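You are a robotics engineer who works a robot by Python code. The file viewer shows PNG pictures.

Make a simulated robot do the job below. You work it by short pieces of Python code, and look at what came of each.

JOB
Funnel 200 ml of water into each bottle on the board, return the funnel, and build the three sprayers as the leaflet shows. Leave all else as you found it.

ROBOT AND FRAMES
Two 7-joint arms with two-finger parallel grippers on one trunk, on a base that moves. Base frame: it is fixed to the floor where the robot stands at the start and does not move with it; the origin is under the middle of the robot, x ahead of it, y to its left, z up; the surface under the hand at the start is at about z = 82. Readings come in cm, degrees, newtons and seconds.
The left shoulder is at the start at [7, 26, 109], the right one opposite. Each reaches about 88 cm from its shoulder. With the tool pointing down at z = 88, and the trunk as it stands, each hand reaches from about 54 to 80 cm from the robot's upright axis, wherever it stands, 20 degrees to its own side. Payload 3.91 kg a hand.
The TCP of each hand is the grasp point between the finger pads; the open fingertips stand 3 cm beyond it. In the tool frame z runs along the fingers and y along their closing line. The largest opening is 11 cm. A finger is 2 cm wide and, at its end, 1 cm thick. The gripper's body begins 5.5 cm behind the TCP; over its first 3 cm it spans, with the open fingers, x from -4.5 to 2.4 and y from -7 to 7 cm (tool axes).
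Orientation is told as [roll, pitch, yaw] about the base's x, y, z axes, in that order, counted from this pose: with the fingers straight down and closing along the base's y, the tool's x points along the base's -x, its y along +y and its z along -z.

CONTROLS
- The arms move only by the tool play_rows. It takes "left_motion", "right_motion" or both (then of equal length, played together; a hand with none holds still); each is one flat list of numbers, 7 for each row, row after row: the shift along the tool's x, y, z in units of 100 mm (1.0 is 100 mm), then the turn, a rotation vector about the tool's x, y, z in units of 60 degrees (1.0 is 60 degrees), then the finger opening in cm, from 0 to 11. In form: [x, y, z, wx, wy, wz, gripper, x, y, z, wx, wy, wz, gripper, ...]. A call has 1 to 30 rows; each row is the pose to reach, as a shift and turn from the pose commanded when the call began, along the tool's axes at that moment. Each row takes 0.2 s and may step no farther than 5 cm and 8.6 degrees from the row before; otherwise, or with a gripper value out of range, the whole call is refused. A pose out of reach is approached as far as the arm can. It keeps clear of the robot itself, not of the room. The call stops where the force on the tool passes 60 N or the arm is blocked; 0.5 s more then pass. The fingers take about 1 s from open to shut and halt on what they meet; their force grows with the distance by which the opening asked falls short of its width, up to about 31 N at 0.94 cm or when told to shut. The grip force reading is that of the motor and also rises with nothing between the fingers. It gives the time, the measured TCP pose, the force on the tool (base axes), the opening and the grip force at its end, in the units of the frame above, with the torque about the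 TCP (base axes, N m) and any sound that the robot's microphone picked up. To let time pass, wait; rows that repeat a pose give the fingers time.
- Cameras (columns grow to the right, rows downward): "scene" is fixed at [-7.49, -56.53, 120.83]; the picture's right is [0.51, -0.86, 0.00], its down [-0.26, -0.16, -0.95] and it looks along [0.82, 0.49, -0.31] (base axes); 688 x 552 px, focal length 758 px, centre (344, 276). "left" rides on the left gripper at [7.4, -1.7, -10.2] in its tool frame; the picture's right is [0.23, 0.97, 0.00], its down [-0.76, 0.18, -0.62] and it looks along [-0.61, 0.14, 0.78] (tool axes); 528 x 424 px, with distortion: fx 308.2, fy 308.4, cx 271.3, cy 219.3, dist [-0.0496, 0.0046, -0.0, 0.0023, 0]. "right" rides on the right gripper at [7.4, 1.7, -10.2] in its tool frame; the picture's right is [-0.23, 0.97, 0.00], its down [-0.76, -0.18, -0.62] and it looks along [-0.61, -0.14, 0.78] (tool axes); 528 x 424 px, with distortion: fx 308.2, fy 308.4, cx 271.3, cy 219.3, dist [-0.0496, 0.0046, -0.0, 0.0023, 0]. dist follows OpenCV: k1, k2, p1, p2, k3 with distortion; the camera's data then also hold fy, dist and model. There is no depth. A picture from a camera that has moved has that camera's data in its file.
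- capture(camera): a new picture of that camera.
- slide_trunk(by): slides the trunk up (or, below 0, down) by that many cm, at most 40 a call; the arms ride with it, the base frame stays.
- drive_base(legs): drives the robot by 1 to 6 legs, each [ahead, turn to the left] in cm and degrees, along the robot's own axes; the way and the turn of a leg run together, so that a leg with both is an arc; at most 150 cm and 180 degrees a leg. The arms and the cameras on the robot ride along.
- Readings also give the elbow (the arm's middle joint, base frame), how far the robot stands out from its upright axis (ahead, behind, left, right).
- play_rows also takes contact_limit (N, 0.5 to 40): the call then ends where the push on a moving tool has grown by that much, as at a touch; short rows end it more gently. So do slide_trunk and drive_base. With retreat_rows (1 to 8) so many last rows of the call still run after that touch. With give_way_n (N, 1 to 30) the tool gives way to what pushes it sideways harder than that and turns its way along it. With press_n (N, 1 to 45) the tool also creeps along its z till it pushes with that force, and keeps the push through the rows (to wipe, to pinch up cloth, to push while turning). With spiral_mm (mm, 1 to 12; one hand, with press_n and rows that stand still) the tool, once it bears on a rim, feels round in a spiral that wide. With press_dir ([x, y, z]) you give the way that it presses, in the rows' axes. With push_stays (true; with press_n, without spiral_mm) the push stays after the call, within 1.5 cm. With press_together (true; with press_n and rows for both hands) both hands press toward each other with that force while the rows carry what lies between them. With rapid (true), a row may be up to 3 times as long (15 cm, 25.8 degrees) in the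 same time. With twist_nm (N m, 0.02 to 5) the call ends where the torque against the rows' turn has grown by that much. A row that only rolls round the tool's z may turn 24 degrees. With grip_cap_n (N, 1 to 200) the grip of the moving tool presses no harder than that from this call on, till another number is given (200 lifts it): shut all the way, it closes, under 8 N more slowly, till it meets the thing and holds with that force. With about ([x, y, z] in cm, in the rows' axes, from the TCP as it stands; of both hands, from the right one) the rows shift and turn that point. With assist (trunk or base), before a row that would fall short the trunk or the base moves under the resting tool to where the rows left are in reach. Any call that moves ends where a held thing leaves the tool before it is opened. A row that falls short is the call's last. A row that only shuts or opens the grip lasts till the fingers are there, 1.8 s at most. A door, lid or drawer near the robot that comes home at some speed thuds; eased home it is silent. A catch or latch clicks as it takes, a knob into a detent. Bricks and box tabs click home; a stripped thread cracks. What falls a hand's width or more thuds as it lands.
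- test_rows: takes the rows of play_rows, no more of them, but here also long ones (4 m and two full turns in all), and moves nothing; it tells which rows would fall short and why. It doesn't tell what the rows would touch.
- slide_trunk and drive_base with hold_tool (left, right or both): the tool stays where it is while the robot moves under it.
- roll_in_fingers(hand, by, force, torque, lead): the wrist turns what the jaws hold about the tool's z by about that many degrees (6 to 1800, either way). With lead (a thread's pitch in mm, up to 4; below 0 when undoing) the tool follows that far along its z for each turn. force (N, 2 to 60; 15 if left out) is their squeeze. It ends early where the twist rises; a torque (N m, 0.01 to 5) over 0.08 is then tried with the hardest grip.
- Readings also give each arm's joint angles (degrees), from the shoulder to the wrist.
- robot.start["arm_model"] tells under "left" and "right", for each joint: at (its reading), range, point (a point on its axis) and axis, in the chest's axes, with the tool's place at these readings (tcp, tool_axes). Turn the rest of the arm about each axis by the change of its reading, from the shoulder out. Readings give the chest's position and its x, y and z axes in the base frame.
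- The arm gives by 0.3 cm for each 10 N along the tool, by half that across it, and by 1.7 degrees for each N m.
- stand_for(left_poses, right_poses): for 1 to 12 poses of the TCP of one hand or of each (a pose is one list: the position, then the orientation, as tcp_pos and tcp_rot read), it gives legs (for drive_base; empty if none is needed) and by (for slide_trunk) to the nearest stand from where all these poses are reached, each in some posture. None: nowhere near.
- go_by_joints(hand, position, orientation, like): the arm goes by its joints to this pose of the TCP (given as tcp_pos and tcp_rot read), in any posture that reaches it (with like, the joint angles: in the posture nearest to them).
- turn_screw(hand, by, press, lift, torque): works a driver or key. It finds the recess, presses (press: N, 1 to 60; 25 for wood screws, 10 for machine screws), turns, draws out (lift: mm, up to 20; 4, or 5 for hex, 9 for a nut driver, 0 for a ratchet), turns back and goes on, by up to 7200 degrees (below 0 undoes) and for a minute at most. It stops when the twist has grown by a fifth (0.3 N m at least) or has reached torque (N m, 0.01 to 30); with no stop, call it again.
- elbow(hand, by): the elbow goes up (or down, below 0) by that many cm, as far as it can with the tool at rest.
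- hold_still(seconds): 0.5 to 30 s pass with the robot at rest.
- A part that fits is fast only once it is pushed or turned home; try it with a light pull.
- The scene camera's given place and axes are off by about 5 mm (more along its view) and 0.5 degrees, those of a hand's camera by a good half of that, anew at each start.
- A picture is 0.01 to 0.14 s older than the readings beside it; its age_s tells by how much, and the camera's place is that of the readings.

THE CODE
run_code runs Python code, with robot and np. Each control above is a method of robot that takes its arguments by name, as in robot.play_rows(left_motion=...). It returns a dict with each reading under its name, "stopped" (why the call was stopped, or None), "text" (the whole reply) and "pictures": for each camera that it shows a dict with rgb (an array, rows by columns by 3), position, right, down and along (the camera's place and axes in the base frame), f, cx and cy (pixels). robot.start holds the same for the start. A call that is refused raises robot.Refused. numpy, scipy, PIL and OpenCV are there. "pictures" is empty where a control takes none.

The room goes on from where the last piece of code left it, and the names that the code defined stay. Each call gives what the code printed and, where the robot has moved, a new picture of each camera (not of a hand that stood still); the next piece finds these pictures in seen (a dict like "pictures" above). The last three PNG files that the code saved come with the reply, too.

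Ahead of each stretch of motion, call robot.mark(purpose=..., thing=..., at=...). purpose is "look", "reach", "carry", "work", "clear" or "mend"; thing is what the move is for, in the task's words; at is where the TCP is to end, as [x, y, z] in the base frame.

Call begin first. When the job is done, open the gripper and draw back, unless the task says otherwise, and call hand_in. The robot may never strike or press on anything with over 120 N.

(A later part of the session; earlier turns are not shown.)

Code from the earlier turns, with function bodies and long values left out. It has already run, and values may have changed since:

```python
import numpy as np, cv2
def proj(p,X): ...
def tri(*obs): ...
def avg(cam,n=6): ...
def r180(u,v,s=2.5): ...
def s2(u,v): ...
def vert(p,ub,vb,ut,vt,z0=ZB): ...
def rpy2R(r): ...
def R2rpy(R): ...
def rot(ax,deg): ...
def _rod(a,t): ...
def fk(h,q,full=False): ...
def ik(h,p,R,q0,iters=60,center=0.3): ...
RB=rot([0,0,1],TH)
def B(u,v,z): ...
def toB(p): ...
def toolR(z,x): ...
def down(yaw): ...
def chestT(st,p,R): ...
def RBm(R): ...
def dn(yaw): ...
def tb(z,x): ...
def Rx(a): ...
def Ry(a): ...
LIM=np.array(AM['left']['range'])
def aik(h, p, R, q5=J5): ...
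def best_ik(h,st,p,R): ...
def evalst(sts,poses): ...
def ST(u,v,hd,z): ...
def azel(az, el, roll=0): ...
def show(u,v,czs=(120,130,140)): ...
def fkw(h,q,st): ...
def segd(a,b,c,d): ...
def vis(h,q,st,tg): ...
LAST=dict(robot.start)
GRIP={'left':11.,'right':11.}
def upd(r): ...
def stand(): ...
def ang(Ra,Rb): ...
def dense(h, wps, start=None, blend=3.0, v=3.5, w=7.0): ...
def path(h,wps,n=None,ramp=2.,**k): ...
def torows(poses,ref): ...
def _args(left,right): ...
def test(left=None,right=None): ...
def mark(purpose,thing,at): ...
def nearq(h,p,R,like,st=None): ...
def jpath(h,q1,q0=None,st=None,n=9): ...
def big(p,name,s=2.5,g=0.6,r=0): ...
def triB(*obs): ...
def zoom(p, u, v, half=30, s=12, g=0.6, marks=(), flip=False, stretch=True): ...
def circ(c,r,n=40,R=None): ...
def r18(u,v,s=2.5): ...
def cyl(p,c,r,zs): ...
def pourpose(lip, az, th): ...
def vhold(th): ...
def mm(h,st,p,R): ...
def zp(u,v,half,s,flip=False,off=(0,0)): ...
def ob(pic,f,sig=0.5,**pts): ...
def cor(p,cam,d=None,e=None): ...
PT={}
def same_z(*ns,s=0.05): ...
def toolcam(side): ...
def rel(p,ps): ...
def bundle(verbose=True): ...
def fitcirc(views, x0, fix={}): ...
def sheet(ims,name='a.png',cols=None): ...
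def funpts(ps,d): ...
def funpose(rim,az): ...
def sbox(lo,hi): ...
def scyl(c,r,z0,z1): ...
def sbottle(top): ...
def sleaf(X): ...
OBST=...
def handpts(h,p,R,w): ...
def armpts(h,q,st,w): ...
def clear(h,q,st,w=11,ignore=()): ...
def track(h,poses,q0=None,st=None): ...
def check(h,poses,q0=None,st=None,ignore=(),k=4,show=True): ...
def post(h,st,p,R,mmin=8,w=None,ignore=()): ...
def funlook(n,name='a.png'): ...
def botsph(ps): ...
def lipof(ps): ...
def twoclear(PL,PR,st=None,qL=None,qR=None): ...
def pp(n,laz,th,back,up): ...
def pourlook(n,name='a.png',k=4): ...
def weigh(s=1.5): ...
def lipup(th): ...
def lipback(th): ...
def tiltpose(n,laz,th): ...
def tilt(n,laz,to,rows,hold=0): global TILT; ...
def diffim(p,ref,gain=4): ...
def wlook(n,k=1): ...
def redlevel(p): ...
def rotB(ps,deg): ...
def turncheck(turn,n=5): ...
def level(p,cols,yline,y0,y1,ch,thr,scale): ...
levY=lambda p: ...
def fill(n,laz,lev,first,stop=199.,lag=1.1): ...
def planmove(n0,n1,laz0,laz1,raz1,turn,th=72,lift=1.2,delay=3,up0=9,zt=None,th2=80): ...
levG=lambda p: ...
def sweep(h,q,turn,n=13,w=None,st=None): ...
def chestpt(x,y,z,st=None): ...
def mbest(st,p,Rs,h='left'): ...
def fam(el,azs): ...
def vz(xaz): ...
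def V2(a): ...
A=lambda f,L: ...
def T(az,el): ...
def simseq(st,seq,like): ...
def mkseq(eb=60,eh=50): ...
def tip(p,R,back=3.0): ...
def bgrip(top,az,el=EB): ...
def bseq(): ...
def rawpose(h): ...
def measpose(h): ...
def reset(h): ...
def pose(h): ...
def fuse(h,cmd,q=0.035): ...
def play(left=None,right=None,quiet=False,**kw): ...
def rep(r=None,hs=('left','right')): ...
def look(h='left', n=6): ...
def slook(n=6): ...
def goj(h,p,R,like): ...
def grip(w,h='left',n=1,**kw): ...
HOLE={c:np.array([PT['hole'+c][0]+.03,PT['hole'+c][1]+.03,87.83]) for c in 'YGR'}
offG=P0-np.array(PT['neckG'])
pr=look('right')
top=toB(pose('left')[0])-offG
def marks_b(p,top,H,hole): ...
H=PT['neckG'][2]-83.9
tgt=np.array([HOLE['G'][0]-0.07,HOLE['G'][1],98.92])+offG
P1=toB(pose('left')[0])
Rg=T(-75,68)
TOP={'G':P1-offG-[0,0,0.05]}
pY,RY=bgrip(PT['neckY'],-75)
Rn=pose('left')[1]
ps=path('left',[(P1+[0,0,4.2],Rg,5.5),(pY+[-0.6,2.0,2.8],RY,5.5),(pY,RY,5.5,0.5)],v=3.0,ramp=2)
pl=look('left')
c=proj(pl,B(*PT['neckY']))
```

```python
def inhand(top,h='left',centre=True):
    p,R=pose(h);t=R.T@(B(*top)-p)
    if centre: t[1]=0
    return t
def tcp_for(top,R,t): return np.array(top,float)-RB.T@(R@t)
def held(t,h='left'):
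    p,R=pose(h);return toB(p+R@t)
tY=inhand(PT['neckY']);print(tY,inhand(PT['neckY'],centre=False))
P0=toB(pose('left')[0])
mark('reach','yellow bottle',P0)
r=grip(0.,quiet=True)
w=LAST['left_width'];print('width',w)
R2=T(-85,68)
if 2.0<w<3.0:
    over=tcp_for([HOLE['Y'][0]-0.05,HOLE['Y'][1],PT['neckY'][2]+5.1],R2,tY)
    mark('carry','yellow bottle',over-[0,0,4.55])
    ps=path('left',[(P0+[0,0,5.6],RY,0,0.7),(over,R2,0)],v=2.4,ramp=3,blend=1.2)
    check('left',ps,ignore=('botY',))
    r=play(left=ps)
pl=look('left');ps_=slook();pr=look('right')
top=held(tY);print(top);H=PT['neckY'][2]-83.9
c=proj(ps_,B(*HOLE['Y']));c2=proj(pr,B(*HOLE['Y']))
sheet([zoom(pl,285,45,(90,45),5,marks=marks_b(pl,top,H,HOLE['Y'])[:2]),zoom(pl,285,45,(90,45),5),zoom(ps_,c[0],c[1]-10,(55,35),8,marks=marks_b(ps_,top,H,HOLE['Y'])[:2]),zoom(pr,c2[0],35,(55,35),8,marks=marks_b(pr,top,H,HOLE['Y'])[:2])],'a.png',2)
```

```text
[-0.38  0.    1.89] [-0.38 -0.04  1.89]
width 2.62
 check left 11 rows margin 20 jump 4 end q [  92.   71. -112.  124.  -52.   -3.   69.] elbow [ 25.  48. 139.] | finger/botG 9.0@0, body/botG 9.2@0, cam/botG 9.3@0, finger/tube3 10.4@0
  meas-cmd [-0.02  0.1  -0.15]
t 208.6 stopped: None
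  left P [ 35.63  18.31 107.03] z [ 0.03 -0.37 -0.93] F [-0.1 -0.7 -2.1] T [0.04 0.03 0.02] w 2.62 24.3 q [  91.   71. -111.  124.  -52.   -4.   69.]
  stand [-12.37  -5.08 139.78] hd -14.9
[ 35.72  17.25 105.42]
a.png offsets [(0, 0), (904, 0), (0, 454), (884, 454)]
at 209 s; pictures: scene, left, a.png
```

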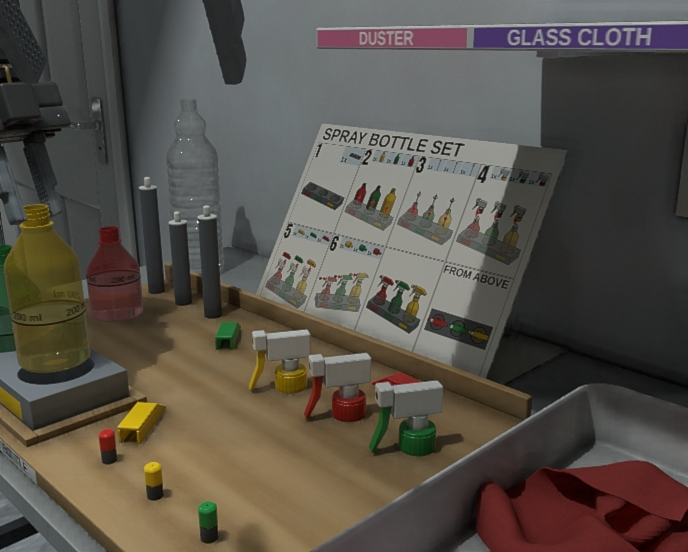

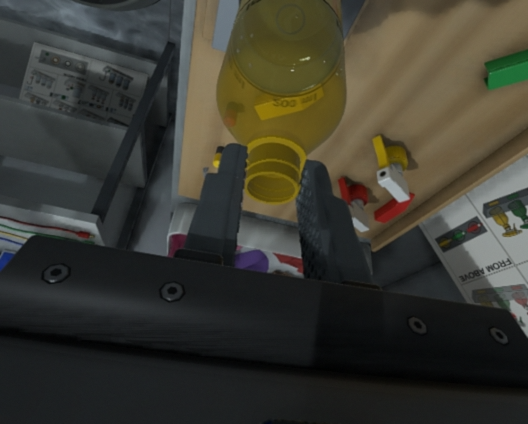

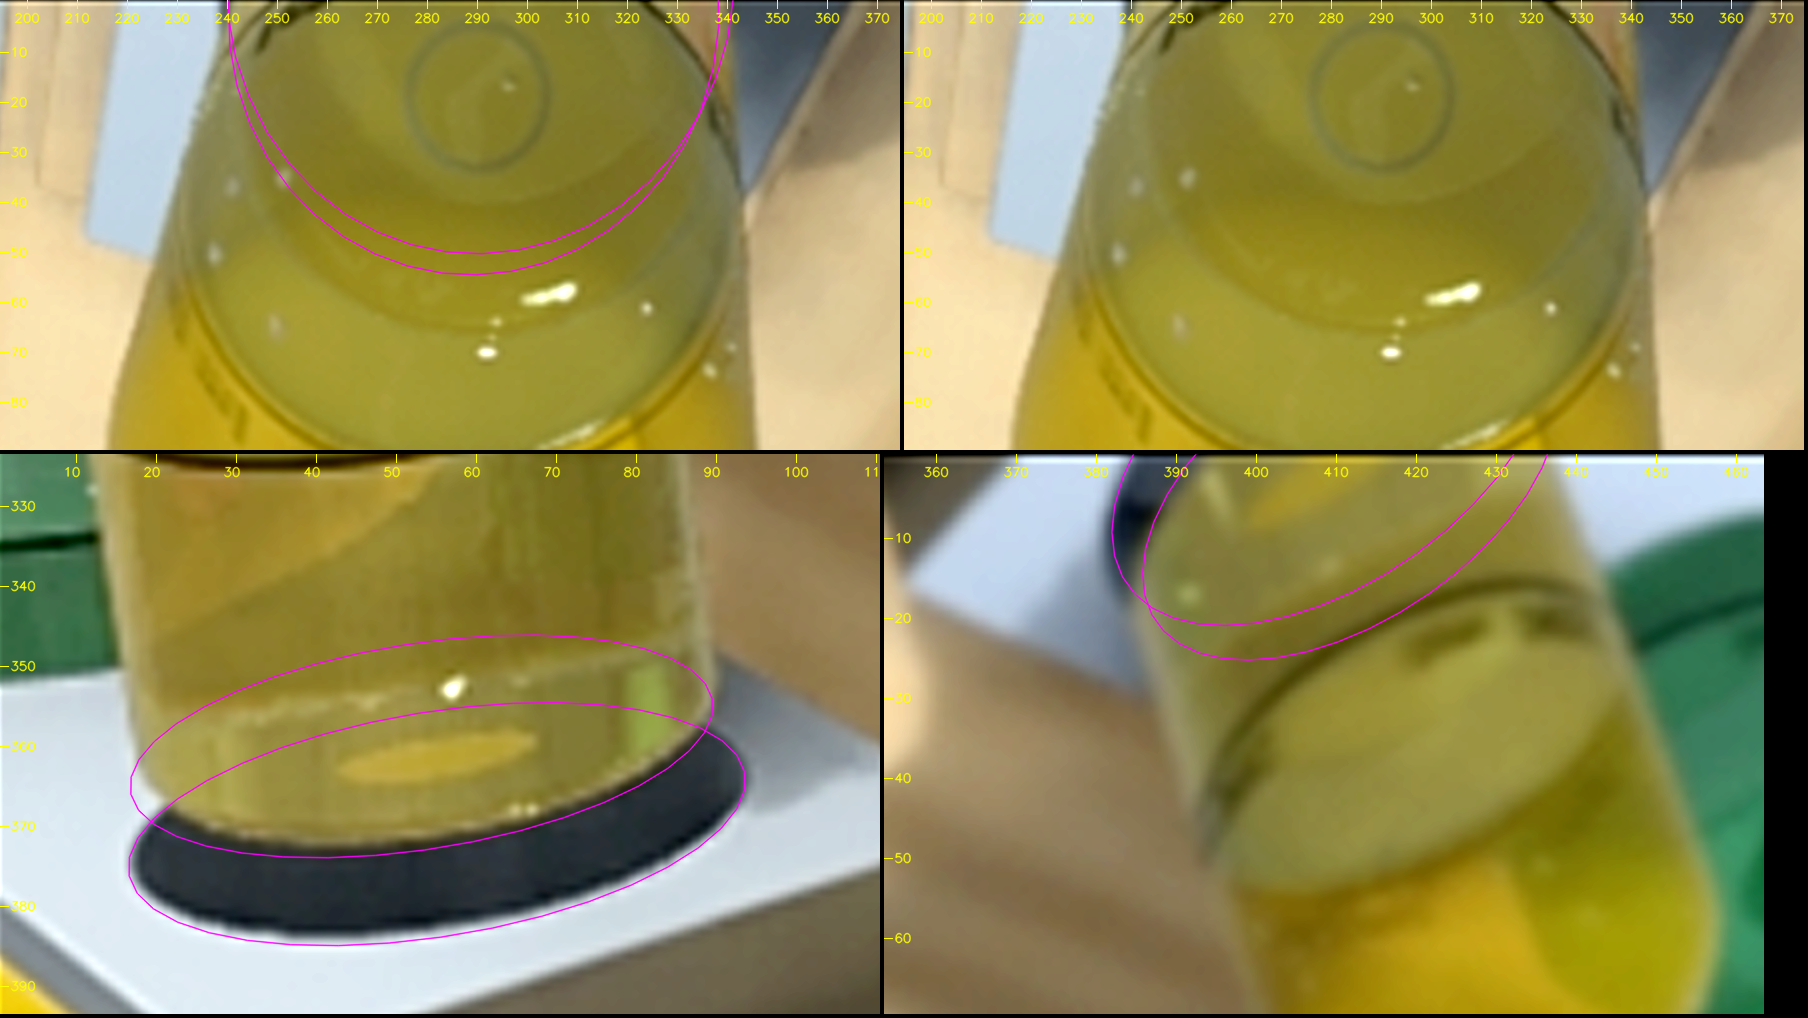

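```python
P1=toB(pose('left')[0]);tgt=tcp_for([HOLE['Y'][0]-0.04,HOLE['Y'][1],PT['neckY'][2]+0.5],R2,tY)
mark('carry','yellow bottle',tgt)
ps=path('left',[([tgt[0],tgt[1],P1[2]-0.9],R2,0),(tgt+[0,0,0.5],R2,0),(tgt-[0,0,0.35],R2,0,0.4)],v=0.55,ramp=1,blend=0.3)
r=play(left=ps,contact_limit=3.5)
top=held(tY);print(top)
pR,RR=bgrip(PT['neckR'],-45)
if abs(top[2]-PT['neckY'][2]-0.5)<0.4:
    TOP['Y']=top-[0,0,0.05];OBST['botY']=sbottle(TOP['Y'])
    P1=toB(pose('left')[0]);Rn=pose('left')[1]
    ps=path('left',[(P1+[0,0,3.2],R2,5.5),([46,32,104.5],T(-60,68),5.5),(pR+[-1.2,1.2,3.6],RR,5.5),(pR,RR,5.5,0.5)],v=3.0,ramp=2,start=(B(*P1),Rn))
    GRIP['left']=5.5
    ps=path('left',[(P1+[0,0,3.2],R2,5.5),([46,32,104.5],T(-60,68),5.5),(pR+[-1.2,1.2,3.6],RR,5.5),(pR,RR,5.5,0.5)],v=3.0,ramp=2,start=(B(*P1),Rn))
    GRIP['left']=0.
    check('left',ps,k=6)
```

```text
t 210.2 stopped: stopped in row 5 (left hand): the force on the tool changed by as much as was asked; the commanded pose now lies on the row's line, as far along as the tool got
  left P [ 35.63  18.46 105.65] z [ 0.04 -0.38 -0.93] F [-0.2 -0.8 -1.7] T [-0.09 -0.    0.  ] w 2.59 23.8 q [  89.   71. -112.  123.  -50.   -4.   67.]
  stand [-12.34  -5.04 139.77] hd -14.9
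[ 35.73  17.4  104.05]
at 210 s; pictures: scene, left
```

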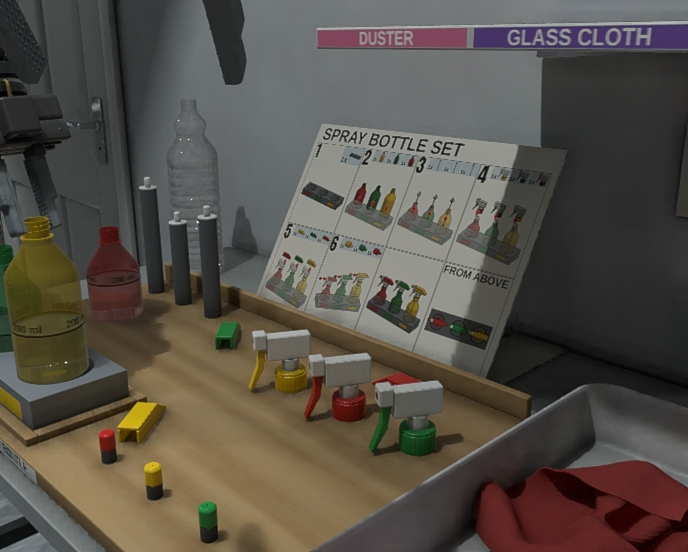

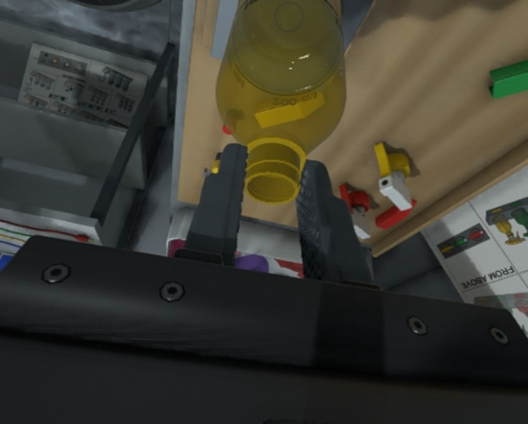

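```python
pl0,ps0,pr0=pl,ps_,pr
pl=look('left');ps_=slook();pr=look('right')
top=held(tY);print(top,[toB(measpose('left')[0])])
c=proj(ps_,B(*HOLE['Y']));c2=proj(pr,B(*HOLE['Y']))
sheet([zoom(pl0,285,60,(90,60),5),zoom(pl,285,60,(90,60),5),zoom(ps_,c[0],c[1]-10,(55,35),8,marks=marks_b(ps_,top,H,HOLE['Y'])[:2]),zoom(ps_,c[0],c[1]-10,(55,35),8),zoom(pr0,c2[0],35,(55,35),8),zoom(pr,c2[0],35,(55,35),8)],'a.png',2)
```

```text
[ 35.73  17.4  104.05] [array([ 35.63,  18.46, 105.65])]
a.png offsets [(0, 0), (904, 0), (0, 604), (884, 604), (0, 1168), (884, 1168)]
at 210 s; pictures: a.png
```

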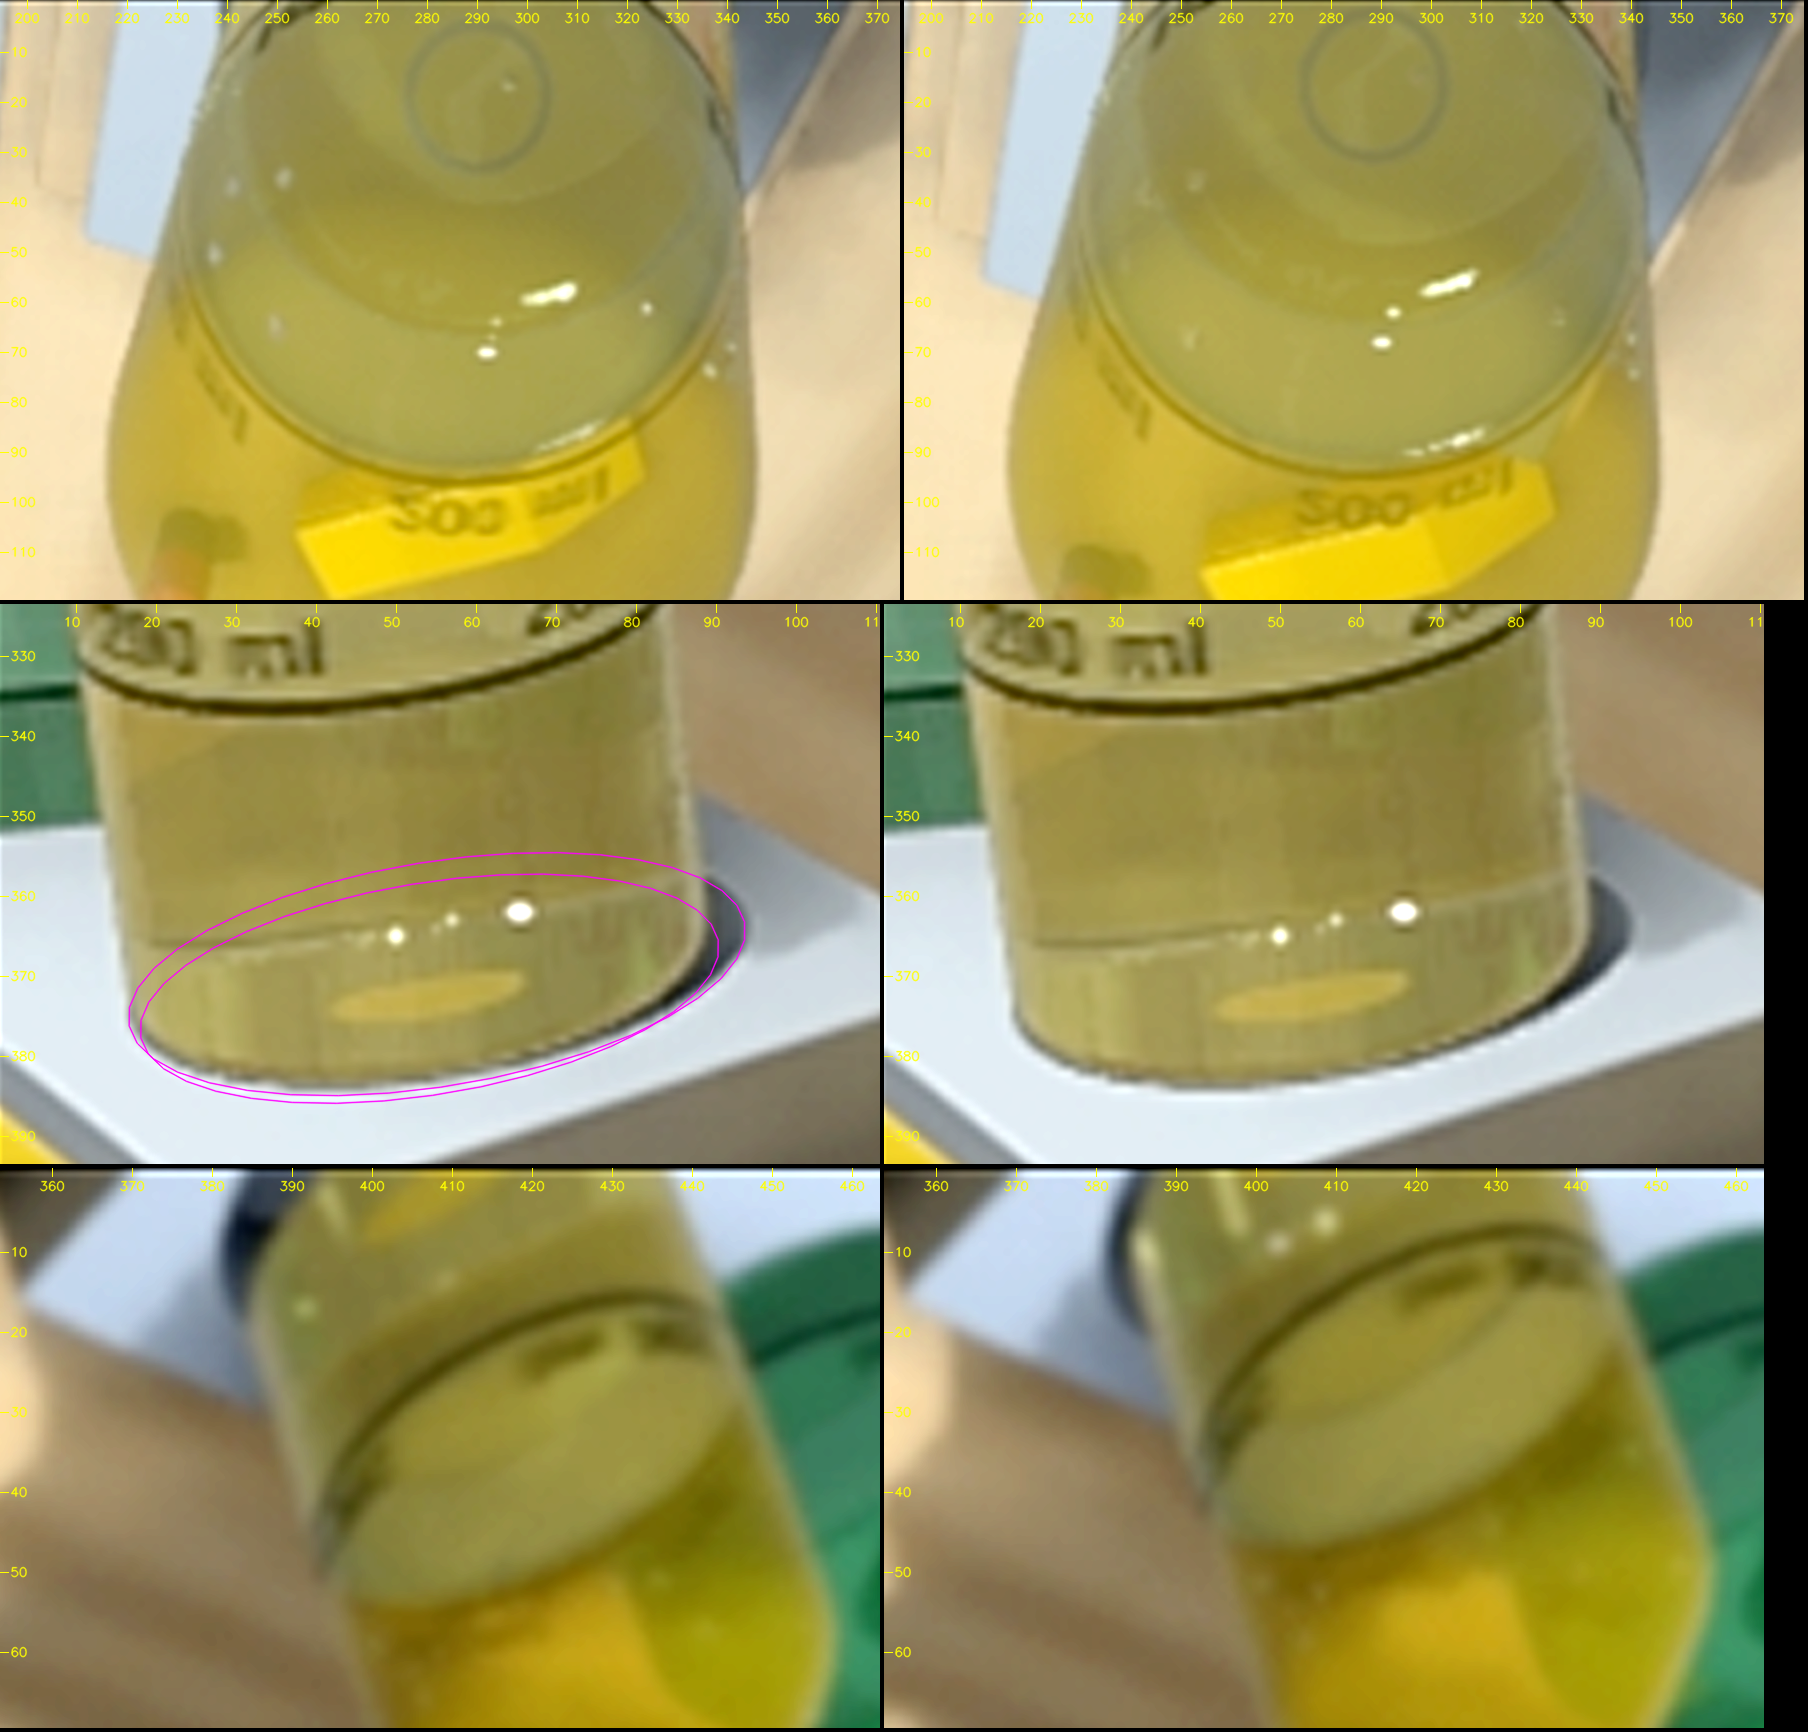

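```python
P1=toB(pose('left')[0]);Rn=pose('left')[1]
tgt=np.array([P1[0]+0.15,P1[1]-0.3,P1[2]-(top[2]-PT['neckY'][2]-0.5)])
mark('carry','yellow bottle',tgt)
ps=path('left',[([tgt[0],tgt[1],P1[2]+0.03],Rn,0,0.5),(tgt+[0,0,0.5],Rn,0),(tgt-[0,0,0.35],Rn,0,0.4)],v=0.5,ramp=1,blend=0.1)
r=play(left=ps,contact_limit=3.5)
top=held(tY);print(top)
```

```text
t 212.9 stopped: stopped in row 11 (left hand): the force on the tool changed by as much as was asked; the commanded pose now lies on the row's line, as far along as the tool got
  left P [ 35.69  17.96 102.62] z [ 0.04 -0.37 -0.93] F [-0.1 -0.7 -2.5] T [0.   0.02 0.03] w 2.59 23.6 q [  84.   69. -112.  120.  -46.   -7.   65.]
  stand [-12.34  -5.07 139.77] hd -14.9
[ 35.79  16.91 101.02]
at 213 s; pictures: scene, left
```

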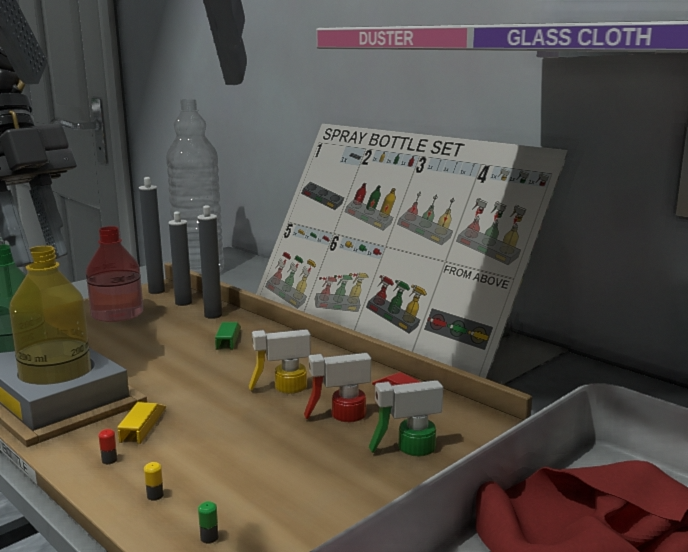

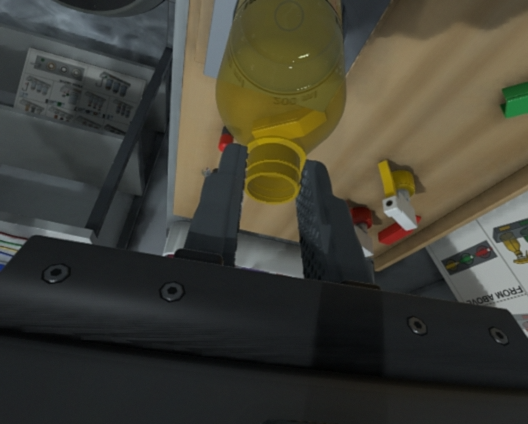

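```python
TOP['Y']=np.array([35.79,17.15,100.9]);OBST['botY']=sbottle(TOP['Y'])
P1=toB(pose('left')[0]);Rn=pose('left')[1]
GRIP['left']=5.5
wp=[(P1+[0,0,3.2],R2,5.5),([46,32,104.5],T(-60,68),5.5),(pR+[-1.2,1.2,3.6],RR,5.5),(pR,RR,5.5,0.5)]
ps=path('left',wp,v=3.0,ramp=2);GRIP['left']=0.
check('left',ps,k=7)
```

```text
check left 15 rows margin 22 jump 6 end q [  79.   68. -113.   72.  -36.   14.   70.] elbow [ 25.  47. 135.] | finger/botR 1.0@13, finger/botY 1.1@0, body/tube1 4.0@14, finger/botG 4.2@5, finger/tube1 5.0@14, finger/tube2 6.2@14, body/botR 7.0@14
at 213 s; pictures: none, as the robot has not moved
```

```python
mark('clear','yellow bottle',P1+[0,0,3])
r=play(left=[(B(*(P1-[0,0,0.12])),Rn,0.),(B(*(P1-[0,0,0.12])),Rn,5.5)],quiet=True);print(LAST['left_width'])
mark('reach','red bottle',pR)
ps=path('left',wp,v=3.0,ramp=2)
r=play(left=ps)
pl=look('left')
c=proj(pl,B(*PT['neckR']))
sheet([zoom(pl,c[0],c[1]-20,(90,70),6,marks=[proj(pl,circ(PT['neckR'],1.28)),proj(pl,circ(np.array(PT['neckR'])-[0,0,1.7],1.59))])],'a.png')
```

```text
5.52
  meas-cmd [ 0.07  0.04 -0.06]
t 217.2 stopped: None
  left P [52.9  38.77 98.05] z [ 0.27 -0.27 -0.93] F [ 0.7 -0.2 -1.1] T [-0.01  0.01  0.04] w 5.52 0.0 q [  78.   69. -113.   72.  -36.   14.   70.]
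  stand [-12.23  -5.05 139.74] hd -14.9
at 217 s; pictures: scene, left, a.png
```

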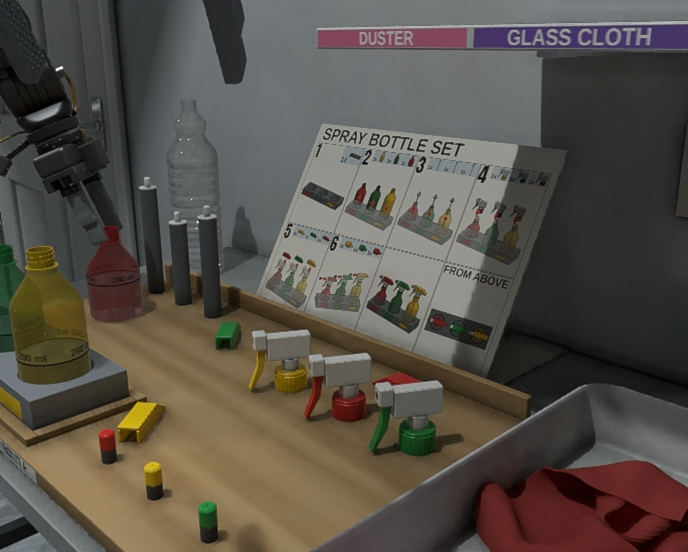

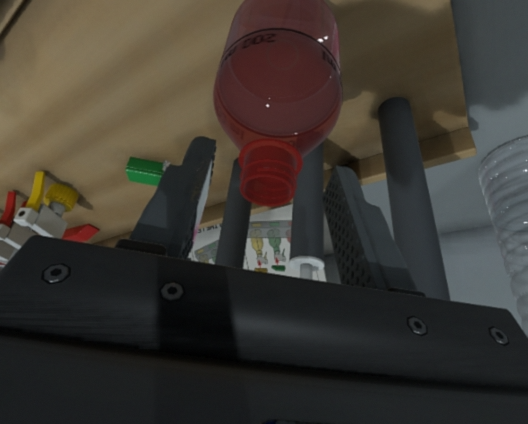

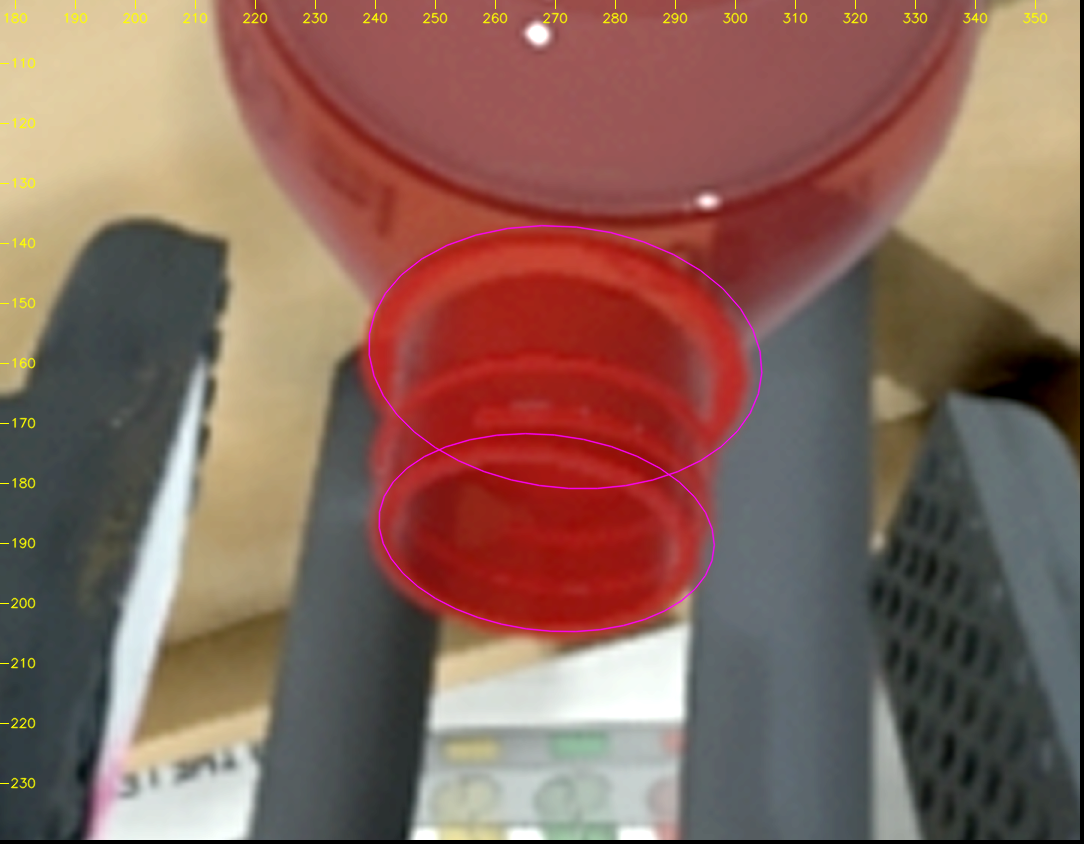

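```python
tR=inhand(PT['neckR'])+np.array([-0.04,0,0]);print(tR)
P0=toB(pose('left')[0])
mark('reach','red bottle',P0)
r=grip(0.,quiet=True)
w=LAST['left_width'];print('width',w)
R2=T(-60,68)
if 2.0<w<3.0:
    over=tcp_for([HOLE['R'][0],HOLE['R'][1]-0.05,PT['neckR'][2]+5.0],R2,tR)
    mark('carry','red bottle',over-[0,0,4.5])
    ps=path('left',[(P0+[-0.3,0,5.5],RR,0,0.7),(over,R2,0)],v=2.6,ramp=3,blend=2)
    check('left',ps,ignore=('botR',))
    r=play(left=ps)
pl=look('left');ps_=slook();pr=look('right')
top=held(tR);print(top);H=PT['neckR'][2]-83.9
c2=proj(pr,B(*HOLE['R']))
sheet([zoom(pl,285,55,(90,55),5,marks=marks_b(pl,top,H,HOLE['R'])[:2]),zoom(pl,285,55,(90,55),5),zoom(pr,c2[0],c2[1]+10,(45,35),8,marks=marks_b(pr,top,H,HOLE['R'])[:2]),zoom(pr,c2[0],c2[1]+10,(45,35),8)],'a.png',2)
```

```text
[-0.45  0.    1.95]
width 2.63
 check left 13 rows margin 29 jump 5 end q [  91.   96. -117.  105.  -47.    7.   53.] elbow [ 10.  55. 138.] | finger/tube1 2.7@0, body/tube1 4.2@0, finger/botG 5.1@8, finger/tube2 6.2@0
  meas-cmd [ 0.15 -0.04  0.18]
t 222.2 stopped: None
  left P [ 35.3   41.09 103.12] z [ 0.19 -0.33 -0.93] F [-0.4 -0.  -1.9] T [ 0.03 -0.01  0.  ] w 2.63 24.9 q [  82.   96. -109.  105.  -46.    7.   54.]
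  stand [-12.21  -5.04 139.74] hd -14.9
[ 35.87  40.09 101.48]
a.png offsets [(0, 0), (904, 0), (0, 554), (724, 554)]
at 222 s; pictures: scene, left, a.png
```

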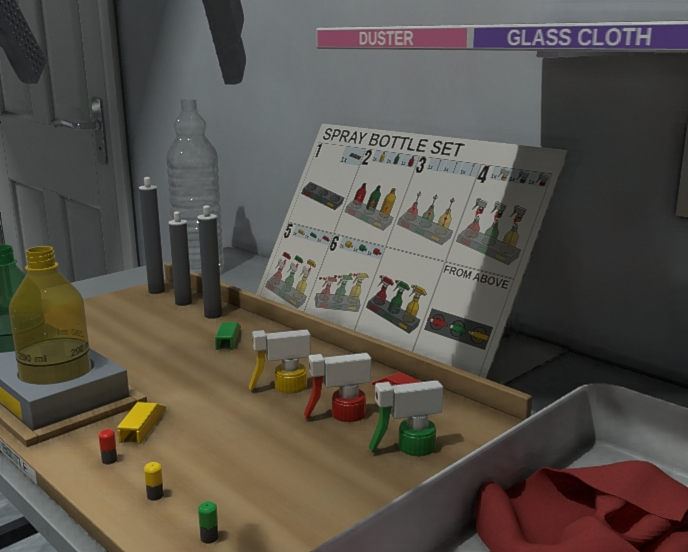

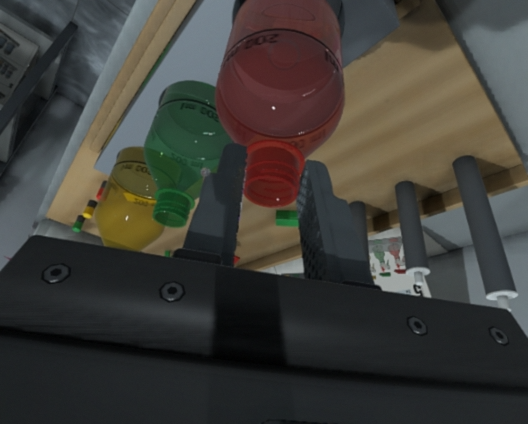

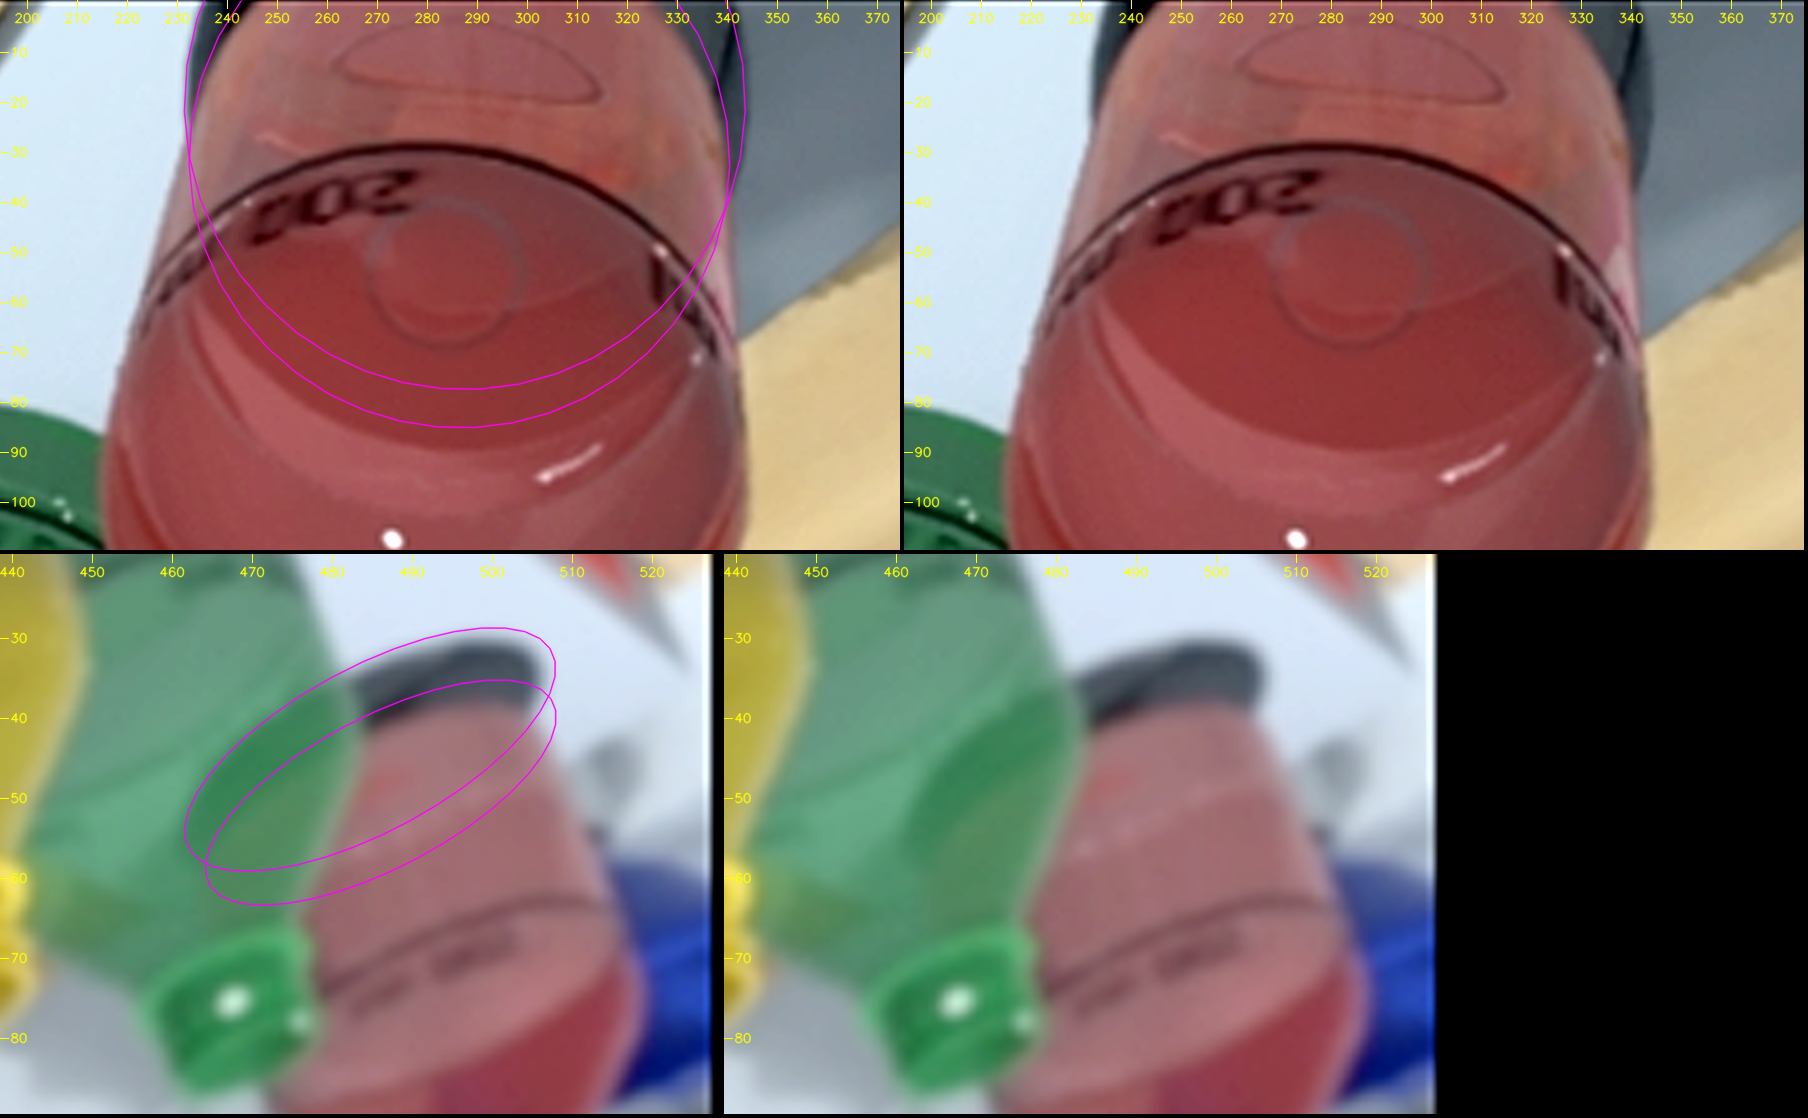

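```python
P1=toB(pose('left')[0]);tgt=tcp_for([HOLE['R'][0]+0.02,HOLE['R'][1]-0.1,PT['neckR'][2]+0.5],R2,tR)
mark('carry','red bottle',tgt)
ps=path('left',[([tgt[0],tgt[1],P1[2]-0.9],R2,0),(tgt+[0,0,0.5],R2,0),(tgt-[0,0,0.35],R2,0,0.4)],v=0.55,ramp=1,blend=0.3)
r=play(left=ps,contact_limit=3.5)
top=held(tR);print(top)
```

```text
t 225.3 stopped: stopped in row 13 (left hand): the force on the tool changed by as much as was asked; the commanded pose now lies on the row's line, as far along as the tool got
  left P [35.27 41.13 98.7 ] z [ 0.19 -0.33 -0.93] F [ 0.1  0.2 -1.7] T [ 0.    0.03 -0.02] w 2.63 24.8 q [  76.   92. -114.  101.  -35.    7.   53.]
  stand [-12.19  -5.03 139.74] hd -14.9
[35.85 40.14 97.06]
at 225 s; pictures: scene, left
```

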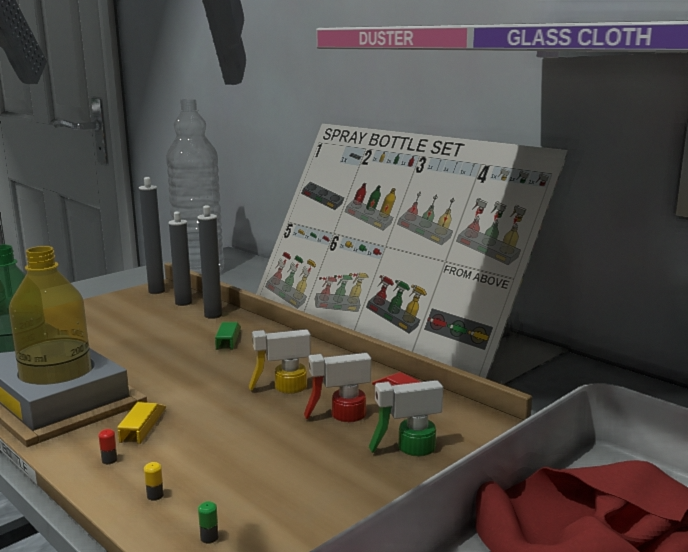

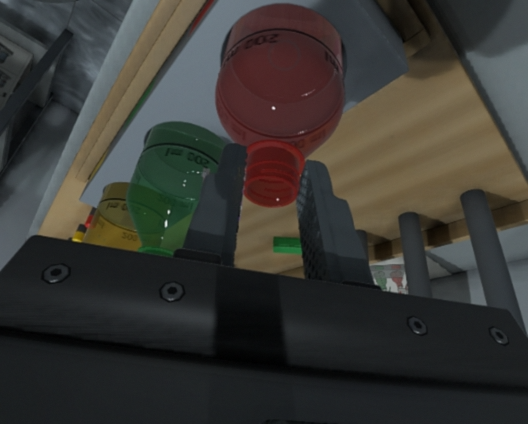

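```python
TOP['R']=np.array([35.85,40.14,96.92]);OBST['botR']=sbottle(TOP['R'])
print(LIM)
print({k:np.round(v,2) for k,v in PT.items()})
```

```text
[[ -66.  170.]
 [ -23.  147.]
 [-147.  147.]
 [   2.  144.]
 [ -84.   84.]
 [-115.  115.]
 [-172.  172.]]
{'disc1': array([ 62.81,  42.74, 100.18]), 'disc2': array([62.82, 35.27, 96.13]), 'disc3': array([62.83, 27.81, 98.13]), 'hhG': array([ 52.42, -13.62,  89.78]), 'hhR': array([52.42, -4.42, 89.81]), 'hhY': array([52.41,  4.74, 89.79]), 'holeY': array([35.75, 17.18, 87.85]), 'leaf': array([ 86.4 ,  30.31, 108.37]), 'neckG': array([44.04, -2.51, 98.27]), 'neckR': array([53.66, 37.96, 96.4 ]), 'neckY': array([ 46.08,  18.95, 100.39]), 'nozG': array([ 33.95, -13.18,  86.82]), 'nozR': array([33.9 ,  2.81, 86.83]), 'nozY': array([33.93, -5.19, 86.84]), 'nub1': array([ 62.83,  42.75, 101.55]), 'nub2': array([62.84, 35.32, 97.55]), 'nub3': array([62.88, 27.87, 99.51]), 'rkBR': array([40.98, 11.73, 87.83]), 'rkFL': array([30.62, 45.5 , 87.8 ]), 'rkFR': array([30.75, 11.71, 87.8 ]), 'tabC': array([26.91, 62.49, 81.63]), 'wbtop': array([ 76.94,  52.52, 111.47]), 'holeG': array([35.76, 28.65, 87.83]), 'holeR': array([35.78, 40.13, 87.83]), 'rkBL': array([40.82, 45.66, 87.83])}
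at 225 s; pictures: none, as the robot has not moved
```

```python
def corner(c,R): return np.array(c,float)-RB.T@(3*R[:,2]+1.0*R[:,0])   # TCP for the lowest fingertip corner at c
DISC={'Y':np.array([62.82,42.75,100.18]),'G':np.array([62.86,27.85,98.13]),'R':np.array([62.83,35.30,96.13])}
def tubeseq(el,azp,azs):
    P1=toB(pose('left')[0]);seq=[(P1+[0,0,4],pose('left')[1],4)]
    for k,ap,as_ in zip('YGR',azp,azs):
        Rp,Rs=T(ap,el),T(as_,el);L=DISC[k][2]-84.3
        g=corner(DISC[k]+[0,0,0.2],Rp);s=corner(TOP[k]+[0,0,0.3],Rs);zt=g[2]+L+1.5
        if k=='R': zt+=1
        seq+=[(g-4*(RB.T@Rp[:,2]),Rp,3.5),(g,Rp,3.5),([g[0],g[1],zt],Rp,1),([s[0],s[1],zt+0.5],Rs,1),(s,Rs,1),(s-4*(RB.T@Rs[:,2]),Rs,3.5)]
    return seq
for el in (40,50):
    for azp,azs in [((-30,-45,-40),(-85,-75,-65)),((-45,-55,-50),(-90,-85,-80)),((-15,-30,-25),(-70,-60,-50))]:
        print(el,azp,azs);ps=path('left',tubeseq(el,azp,azs),v=4.5,w=8,blend=1)
        check('left',ps,k=9)
```

```text
40 (-30, -45, -40) (-85, -75, -65)
 check left 66 rows margin 13 jump 21 end q [  79.   98. -127.   89.   -8.   43.   45.] elbow [  8.  56. 139.] | finger/botR -0.7@0, finger/tube3 0.2@31, finger/tube2 0.2@51, finger/tube1 0.3@8, body/tube1 1.4@51, finger/botG 1.9@44, finger/botY 2.1@23, w7/tube1 5.1@51, body/tube2 5.9@31
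40 (-45, -55, -50) (-90, -85, -80)
 check left 66 rows margin 16 jump 52 end q [ 34.  91. -81.  78. -21.  56.  30.] elbow [ 13.  54. 138.] | finger/botR -0.7@0, finger/tube1 -0.0@51, finger/tube2 0.3@51, finger/tube3 0.5@31, body/tube1 0.5@51, finger/botG 1.5@44, finger/botY 1.6@24, w7/tube1 3.9@51, cam/botR 5.9@44
40 (-15, -30, -25) (-70, -60, -50)
 check left 67 rows margin 10 jump 112 end q [ 16.  99. -88.  98.  26.  26.  66.] elbow [ 10.  55. 142.] | finger/botR -0.7@0, finger/tube3 0.2@32, finger/tube2 0.2@52, finger/tube1 0.3@9, finger/botG 1.9@45, finger/botY 2.0@25, body/tube1 2.9@52, cam/botR 4.5@49, body/tube2 6.2@32
50 (-30, -45, -40) (-85, -75, -65)
 check left 66 rows margin 16 jump 14 end q [  89.  101. -124.   95.  -32.   30.   40.] elbow [  7.  56. 138.] | finger/botR -0.7@0, finger/tube2 0.2@51, finger/tube1 0.3@8, finger/tube3 0.3@31, body/tube1 1.2@51, finger/botG 2.0@44, finger/botY 2.2@24, w7/tube1 5.2@51, body/tube2 6.9@31
50 (-45, -55, -50) (-90, -85, -80)
 check left 66 rows margin 7 jump 24 end q [  97.   94. -130.   85.  -42.   40.   23.] elbow [ 11.  55. 138.] | finger/botR -0.7@0, finger/tube2 0.3@51, finger/tube1 0.4@8, finger/tube3 0.6@31, body/tube1 0.9@51, finger/botG 1.7@44, finger/botY 1.8@24, w7/tube1 4.3@51, body/tube2 7.3@51
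50 (-15, -30, -25) (-70, -60, -50)
 check left 67 rows margin 6 jump 25 end q [  99.  108. -130.  104.  -30.   17.   51.] elbow [  2.  56. 136.] | finger/botR -0.7@0, finger/tube2 0.2@52, finger/tube3 0.4@32, finger/botY 0.7@24, finger/tube1 1.3@8, finger/botG 1.7@44, body/tube1 2.6@52, w7/tube1 6.7@52, body/botR 7.5@0
at 225 s; pictures: none, as the robot has not moved
```

```python
def qtab(ps,q0=None,every=4,st=None):
    Q=track('left',ps,q0,st)
    for i,(q,p) in enumerate(zip(Q,ps)):
        if i%every==0: print('   ',i,toB(p[0]).round(),None if q is None else q.round())
for el,azp,azs in [(45,(-30,-45,-30),(-85,-75,-65)),(55,(-30,-40,-30),(-80,-70,-60)),(62,(-30,-40,-30),(-80,-70,-60)),(45,(-20,-30,-20),(-85,-75,-65))]:
    print(el,azp,azs);ps=path('left',tubeseq(el,azp,azs),v=4.5,w=8,blend=1)
    check('left',ps,k=9);qtab(ps,every=3) if el in(45,) and azp[0]==-30 else None
```

```text
45 (-30, -45, -30) (-85, -75, -65)
 check left 66 rows margin 16 jump 25 end q [  82.  100. -124.   92.  -20.   37.   42.] elbow [  7.  56. 139.] | finger/botR -0.7@0, finger/tube2 0.2@51, finger/tube1 0.3@8, finger/tube3 0.3@31, finger/botG 1.8@44, finger/botY 2.0@24, body/tube1 2.1@51, w7/tube1 6.0@51, body/tube2 6.3@31
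    0 [35. 41. 99.] [  73.   92. -110.  102.  -36.    7.   53.]
    3 [ 41.  42. 104.] [  75.   92. -104.   97.  -38.   11.   58.]
    6 [ 54.  44. 105.] [  80.   81. -111.   77.  -21.   18.   74.]
    9 [ 62.  43. 108.] [  80.   74. -107.   66.  -20.   20.   81.]
    12 [ 60.  42. 121.] [  99.   79. -102.   74.  -44.   18.   75.]
    15 [ 51.  33. 121.] [ 100.   87. -100.   98.  -48.   19.   71.]
    18 [ 41.  24. 121.] [ 91.  89. -89. 117. -50.  21.  68.]
    21 [ 36.  19. 115.] [ 87.  86. -99. 125. -41.  16.  61.]
    24 [ 36.  20. 106.] [  73.   83. -105.  116.  -28.   15.   50.]
    27 [ 46.  26. 106.] [  73.   80. -102.  100.  -24.   17.   60.]
    30 [ 59.  30. 104.] [  72.   69. -100.   77.  -20.   16.   73.]
    33 [ 62.  29. 110.] [  81.   68. -100.   77.  -29.   15.   76.]
    36 [ 54.  29. 117.] [ 91.  80. -99.  94. -39.  17.  72.]
    39 [ 41.  30. 117.] [ 68.  95. -77. 112. -42.  23.  61.]
    42 [ 35.  30. 109.] [ 61.  96. -91. 113. -29.  23.  50.]
    45 [ 37.  33. 104.] [ 58.  93. -97. 104. -20.  25.  49.]
    48 [ 50.  36. 103.] [  76.   82. -114.   89.  -10.   16.   71.]
    51 [ 62.  36. 100.] [  71.   66. -111.   68.   -6.   11.   88.]
    54 [ 61.  36. 113.] [  90.   75. -106.   81.  -29.    8.   85.]
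    57 [ 48.  39. 114.] [  91.   93. -106.   96.  -35.   19.   67.]
    60 [ 35.  41. 113.] [  88.  106. -103.  103.  -46.   32.   44.]
    63 [ 35.  42. 100.] [  83.   95. -131.   92.  -12.   34.   45.]
55 (-30, -40, -30) (-80, -70, -60)
 check left 67 rows margin 13 jump 17 end q [  95.  103. -124.  100.  -38.   20.   45.] elbow [  6.  56. 138.] | finger/botR -0.7@0, finger/tube2 0.3@52, finger/tube1 0.4@8, finger/tube3 0.9@32, finger/botY 1.1@24, finger/botG 1.4@44, body/tube1 2.6@52, w7/tube1 6.7@52, body/botR 7.5@0
62 (-30, -40, -30) (-80, -70, -60)
 check left 67 rows margin 8 jump 32 end q [ 101.  101. -124.  103.  -47.   12.   47.] elbow [  7.  56. 137.] | finger/botR -0.7@0, finger/tube2 0.2@52, finger/tube1 0.5@8, finger/tube3 0.5@32, finger/botY 1.1@24, finger/botG 1.6@44, body/tube1 2.8@52, w7/tube1 6.8@52, body/botR 7.5@0
45 (-20, -30, -20) (-85, -75, -65)
 check left 68 rows margin 17 jump 34 end q [ 33.  98. -88.  93.  -2.  38.  50.] elbow [ 10.  55. 141.] | finger/botR -0.7@0, finger/tube2 0.3@53, finger/tube3 0.4@32, finger/tube1 0.5@8, finger/botY 1.5@24, finger/botG 1.9@45, body/tube1 2.8@53, cam/botR 6.2@50, w7/tube1 6.7@53
at 225 s; pictures: none, as the robot has not moved
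```

```python
P1=toB(pose('left')[0]);Rn=pose('left')[1]
Rp=T(-30,45);g=corner(DISC['Y']+[0,0,0.2],Rp)+0.0*(RB.T@Rp[:,2]);print(g)
wp=[(P1+[0,0,3.5],Rn,5.0),(g-5*(RB.T@Rp[:,2]),Rp,3.6),(g,Rp,3.6,0.5)]
GRIP['left']=5.0;ps=path('left',wp,v=3.2,ramp=2);GRIP['left']=0.
check('left',ps,k=6)
mark('clear','red bottle',P1+[0,0,3])
r=play(left=[(B(*(P1-[0,0,0.14])),Rn,0.),(B(*(P1-[0,0,0.14])),Rn,5.0)],quiet=True);print(LAST['left_width'])
mark('reach','long dip tube',g)
ps=path('left',wp,v=3.2,ramp=2)
r=play(left=ps)
pl=look('left');ps_=slook()
c=proj(pl,B(*DISC['Y']));c2=proj(ps_,B(*DISC['Y']))
mk=lambda p:[proj(p,circ(DISC['Y'],1.3)),proj(p,circ(DISC['Y']+[0,0,1.37],0.45))]
sheet([zoom(pl,c[0],c[1],(70,55),7,marks=mk(pl)),zoom(ps_,c2[0],c2[1]-10,(35,35),11,marks=mk(ps_))],'a.png')
```

```text
[ 61.6   43.46 103.21]
 check left 14 rows margin 34 jump 89 end q [ 37.  62. -31.  51. -50.   8.  46.] elbow [ 23.  46. 126.] | finger/tube1 0.4@13, finger/botR 1.0@0, finger/tube2 4.9@13, finger/botG 6.8@0, body/tube1 6.9@13, body/botR 7.7@0
5.05
  meas-cmd [-0.18 -0.02 -0.21]
t 230.1 stopped: None
  left P [ 61.51  43.45 103.11] z [ 0.61 -0.35 -0.71] F [-0.2  0.5 -0.8] T [-0.01 -0.04  0.02] w 3.66 0.0 q [  71.   70. -106.   60.  -12.   22.   82.]
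  stand [-12.23  -5.07 139.71] hd -14.9
a.png offsets [(0, 0), (984, 0)]
at 230 s; pictures: scene, left, a.png
```

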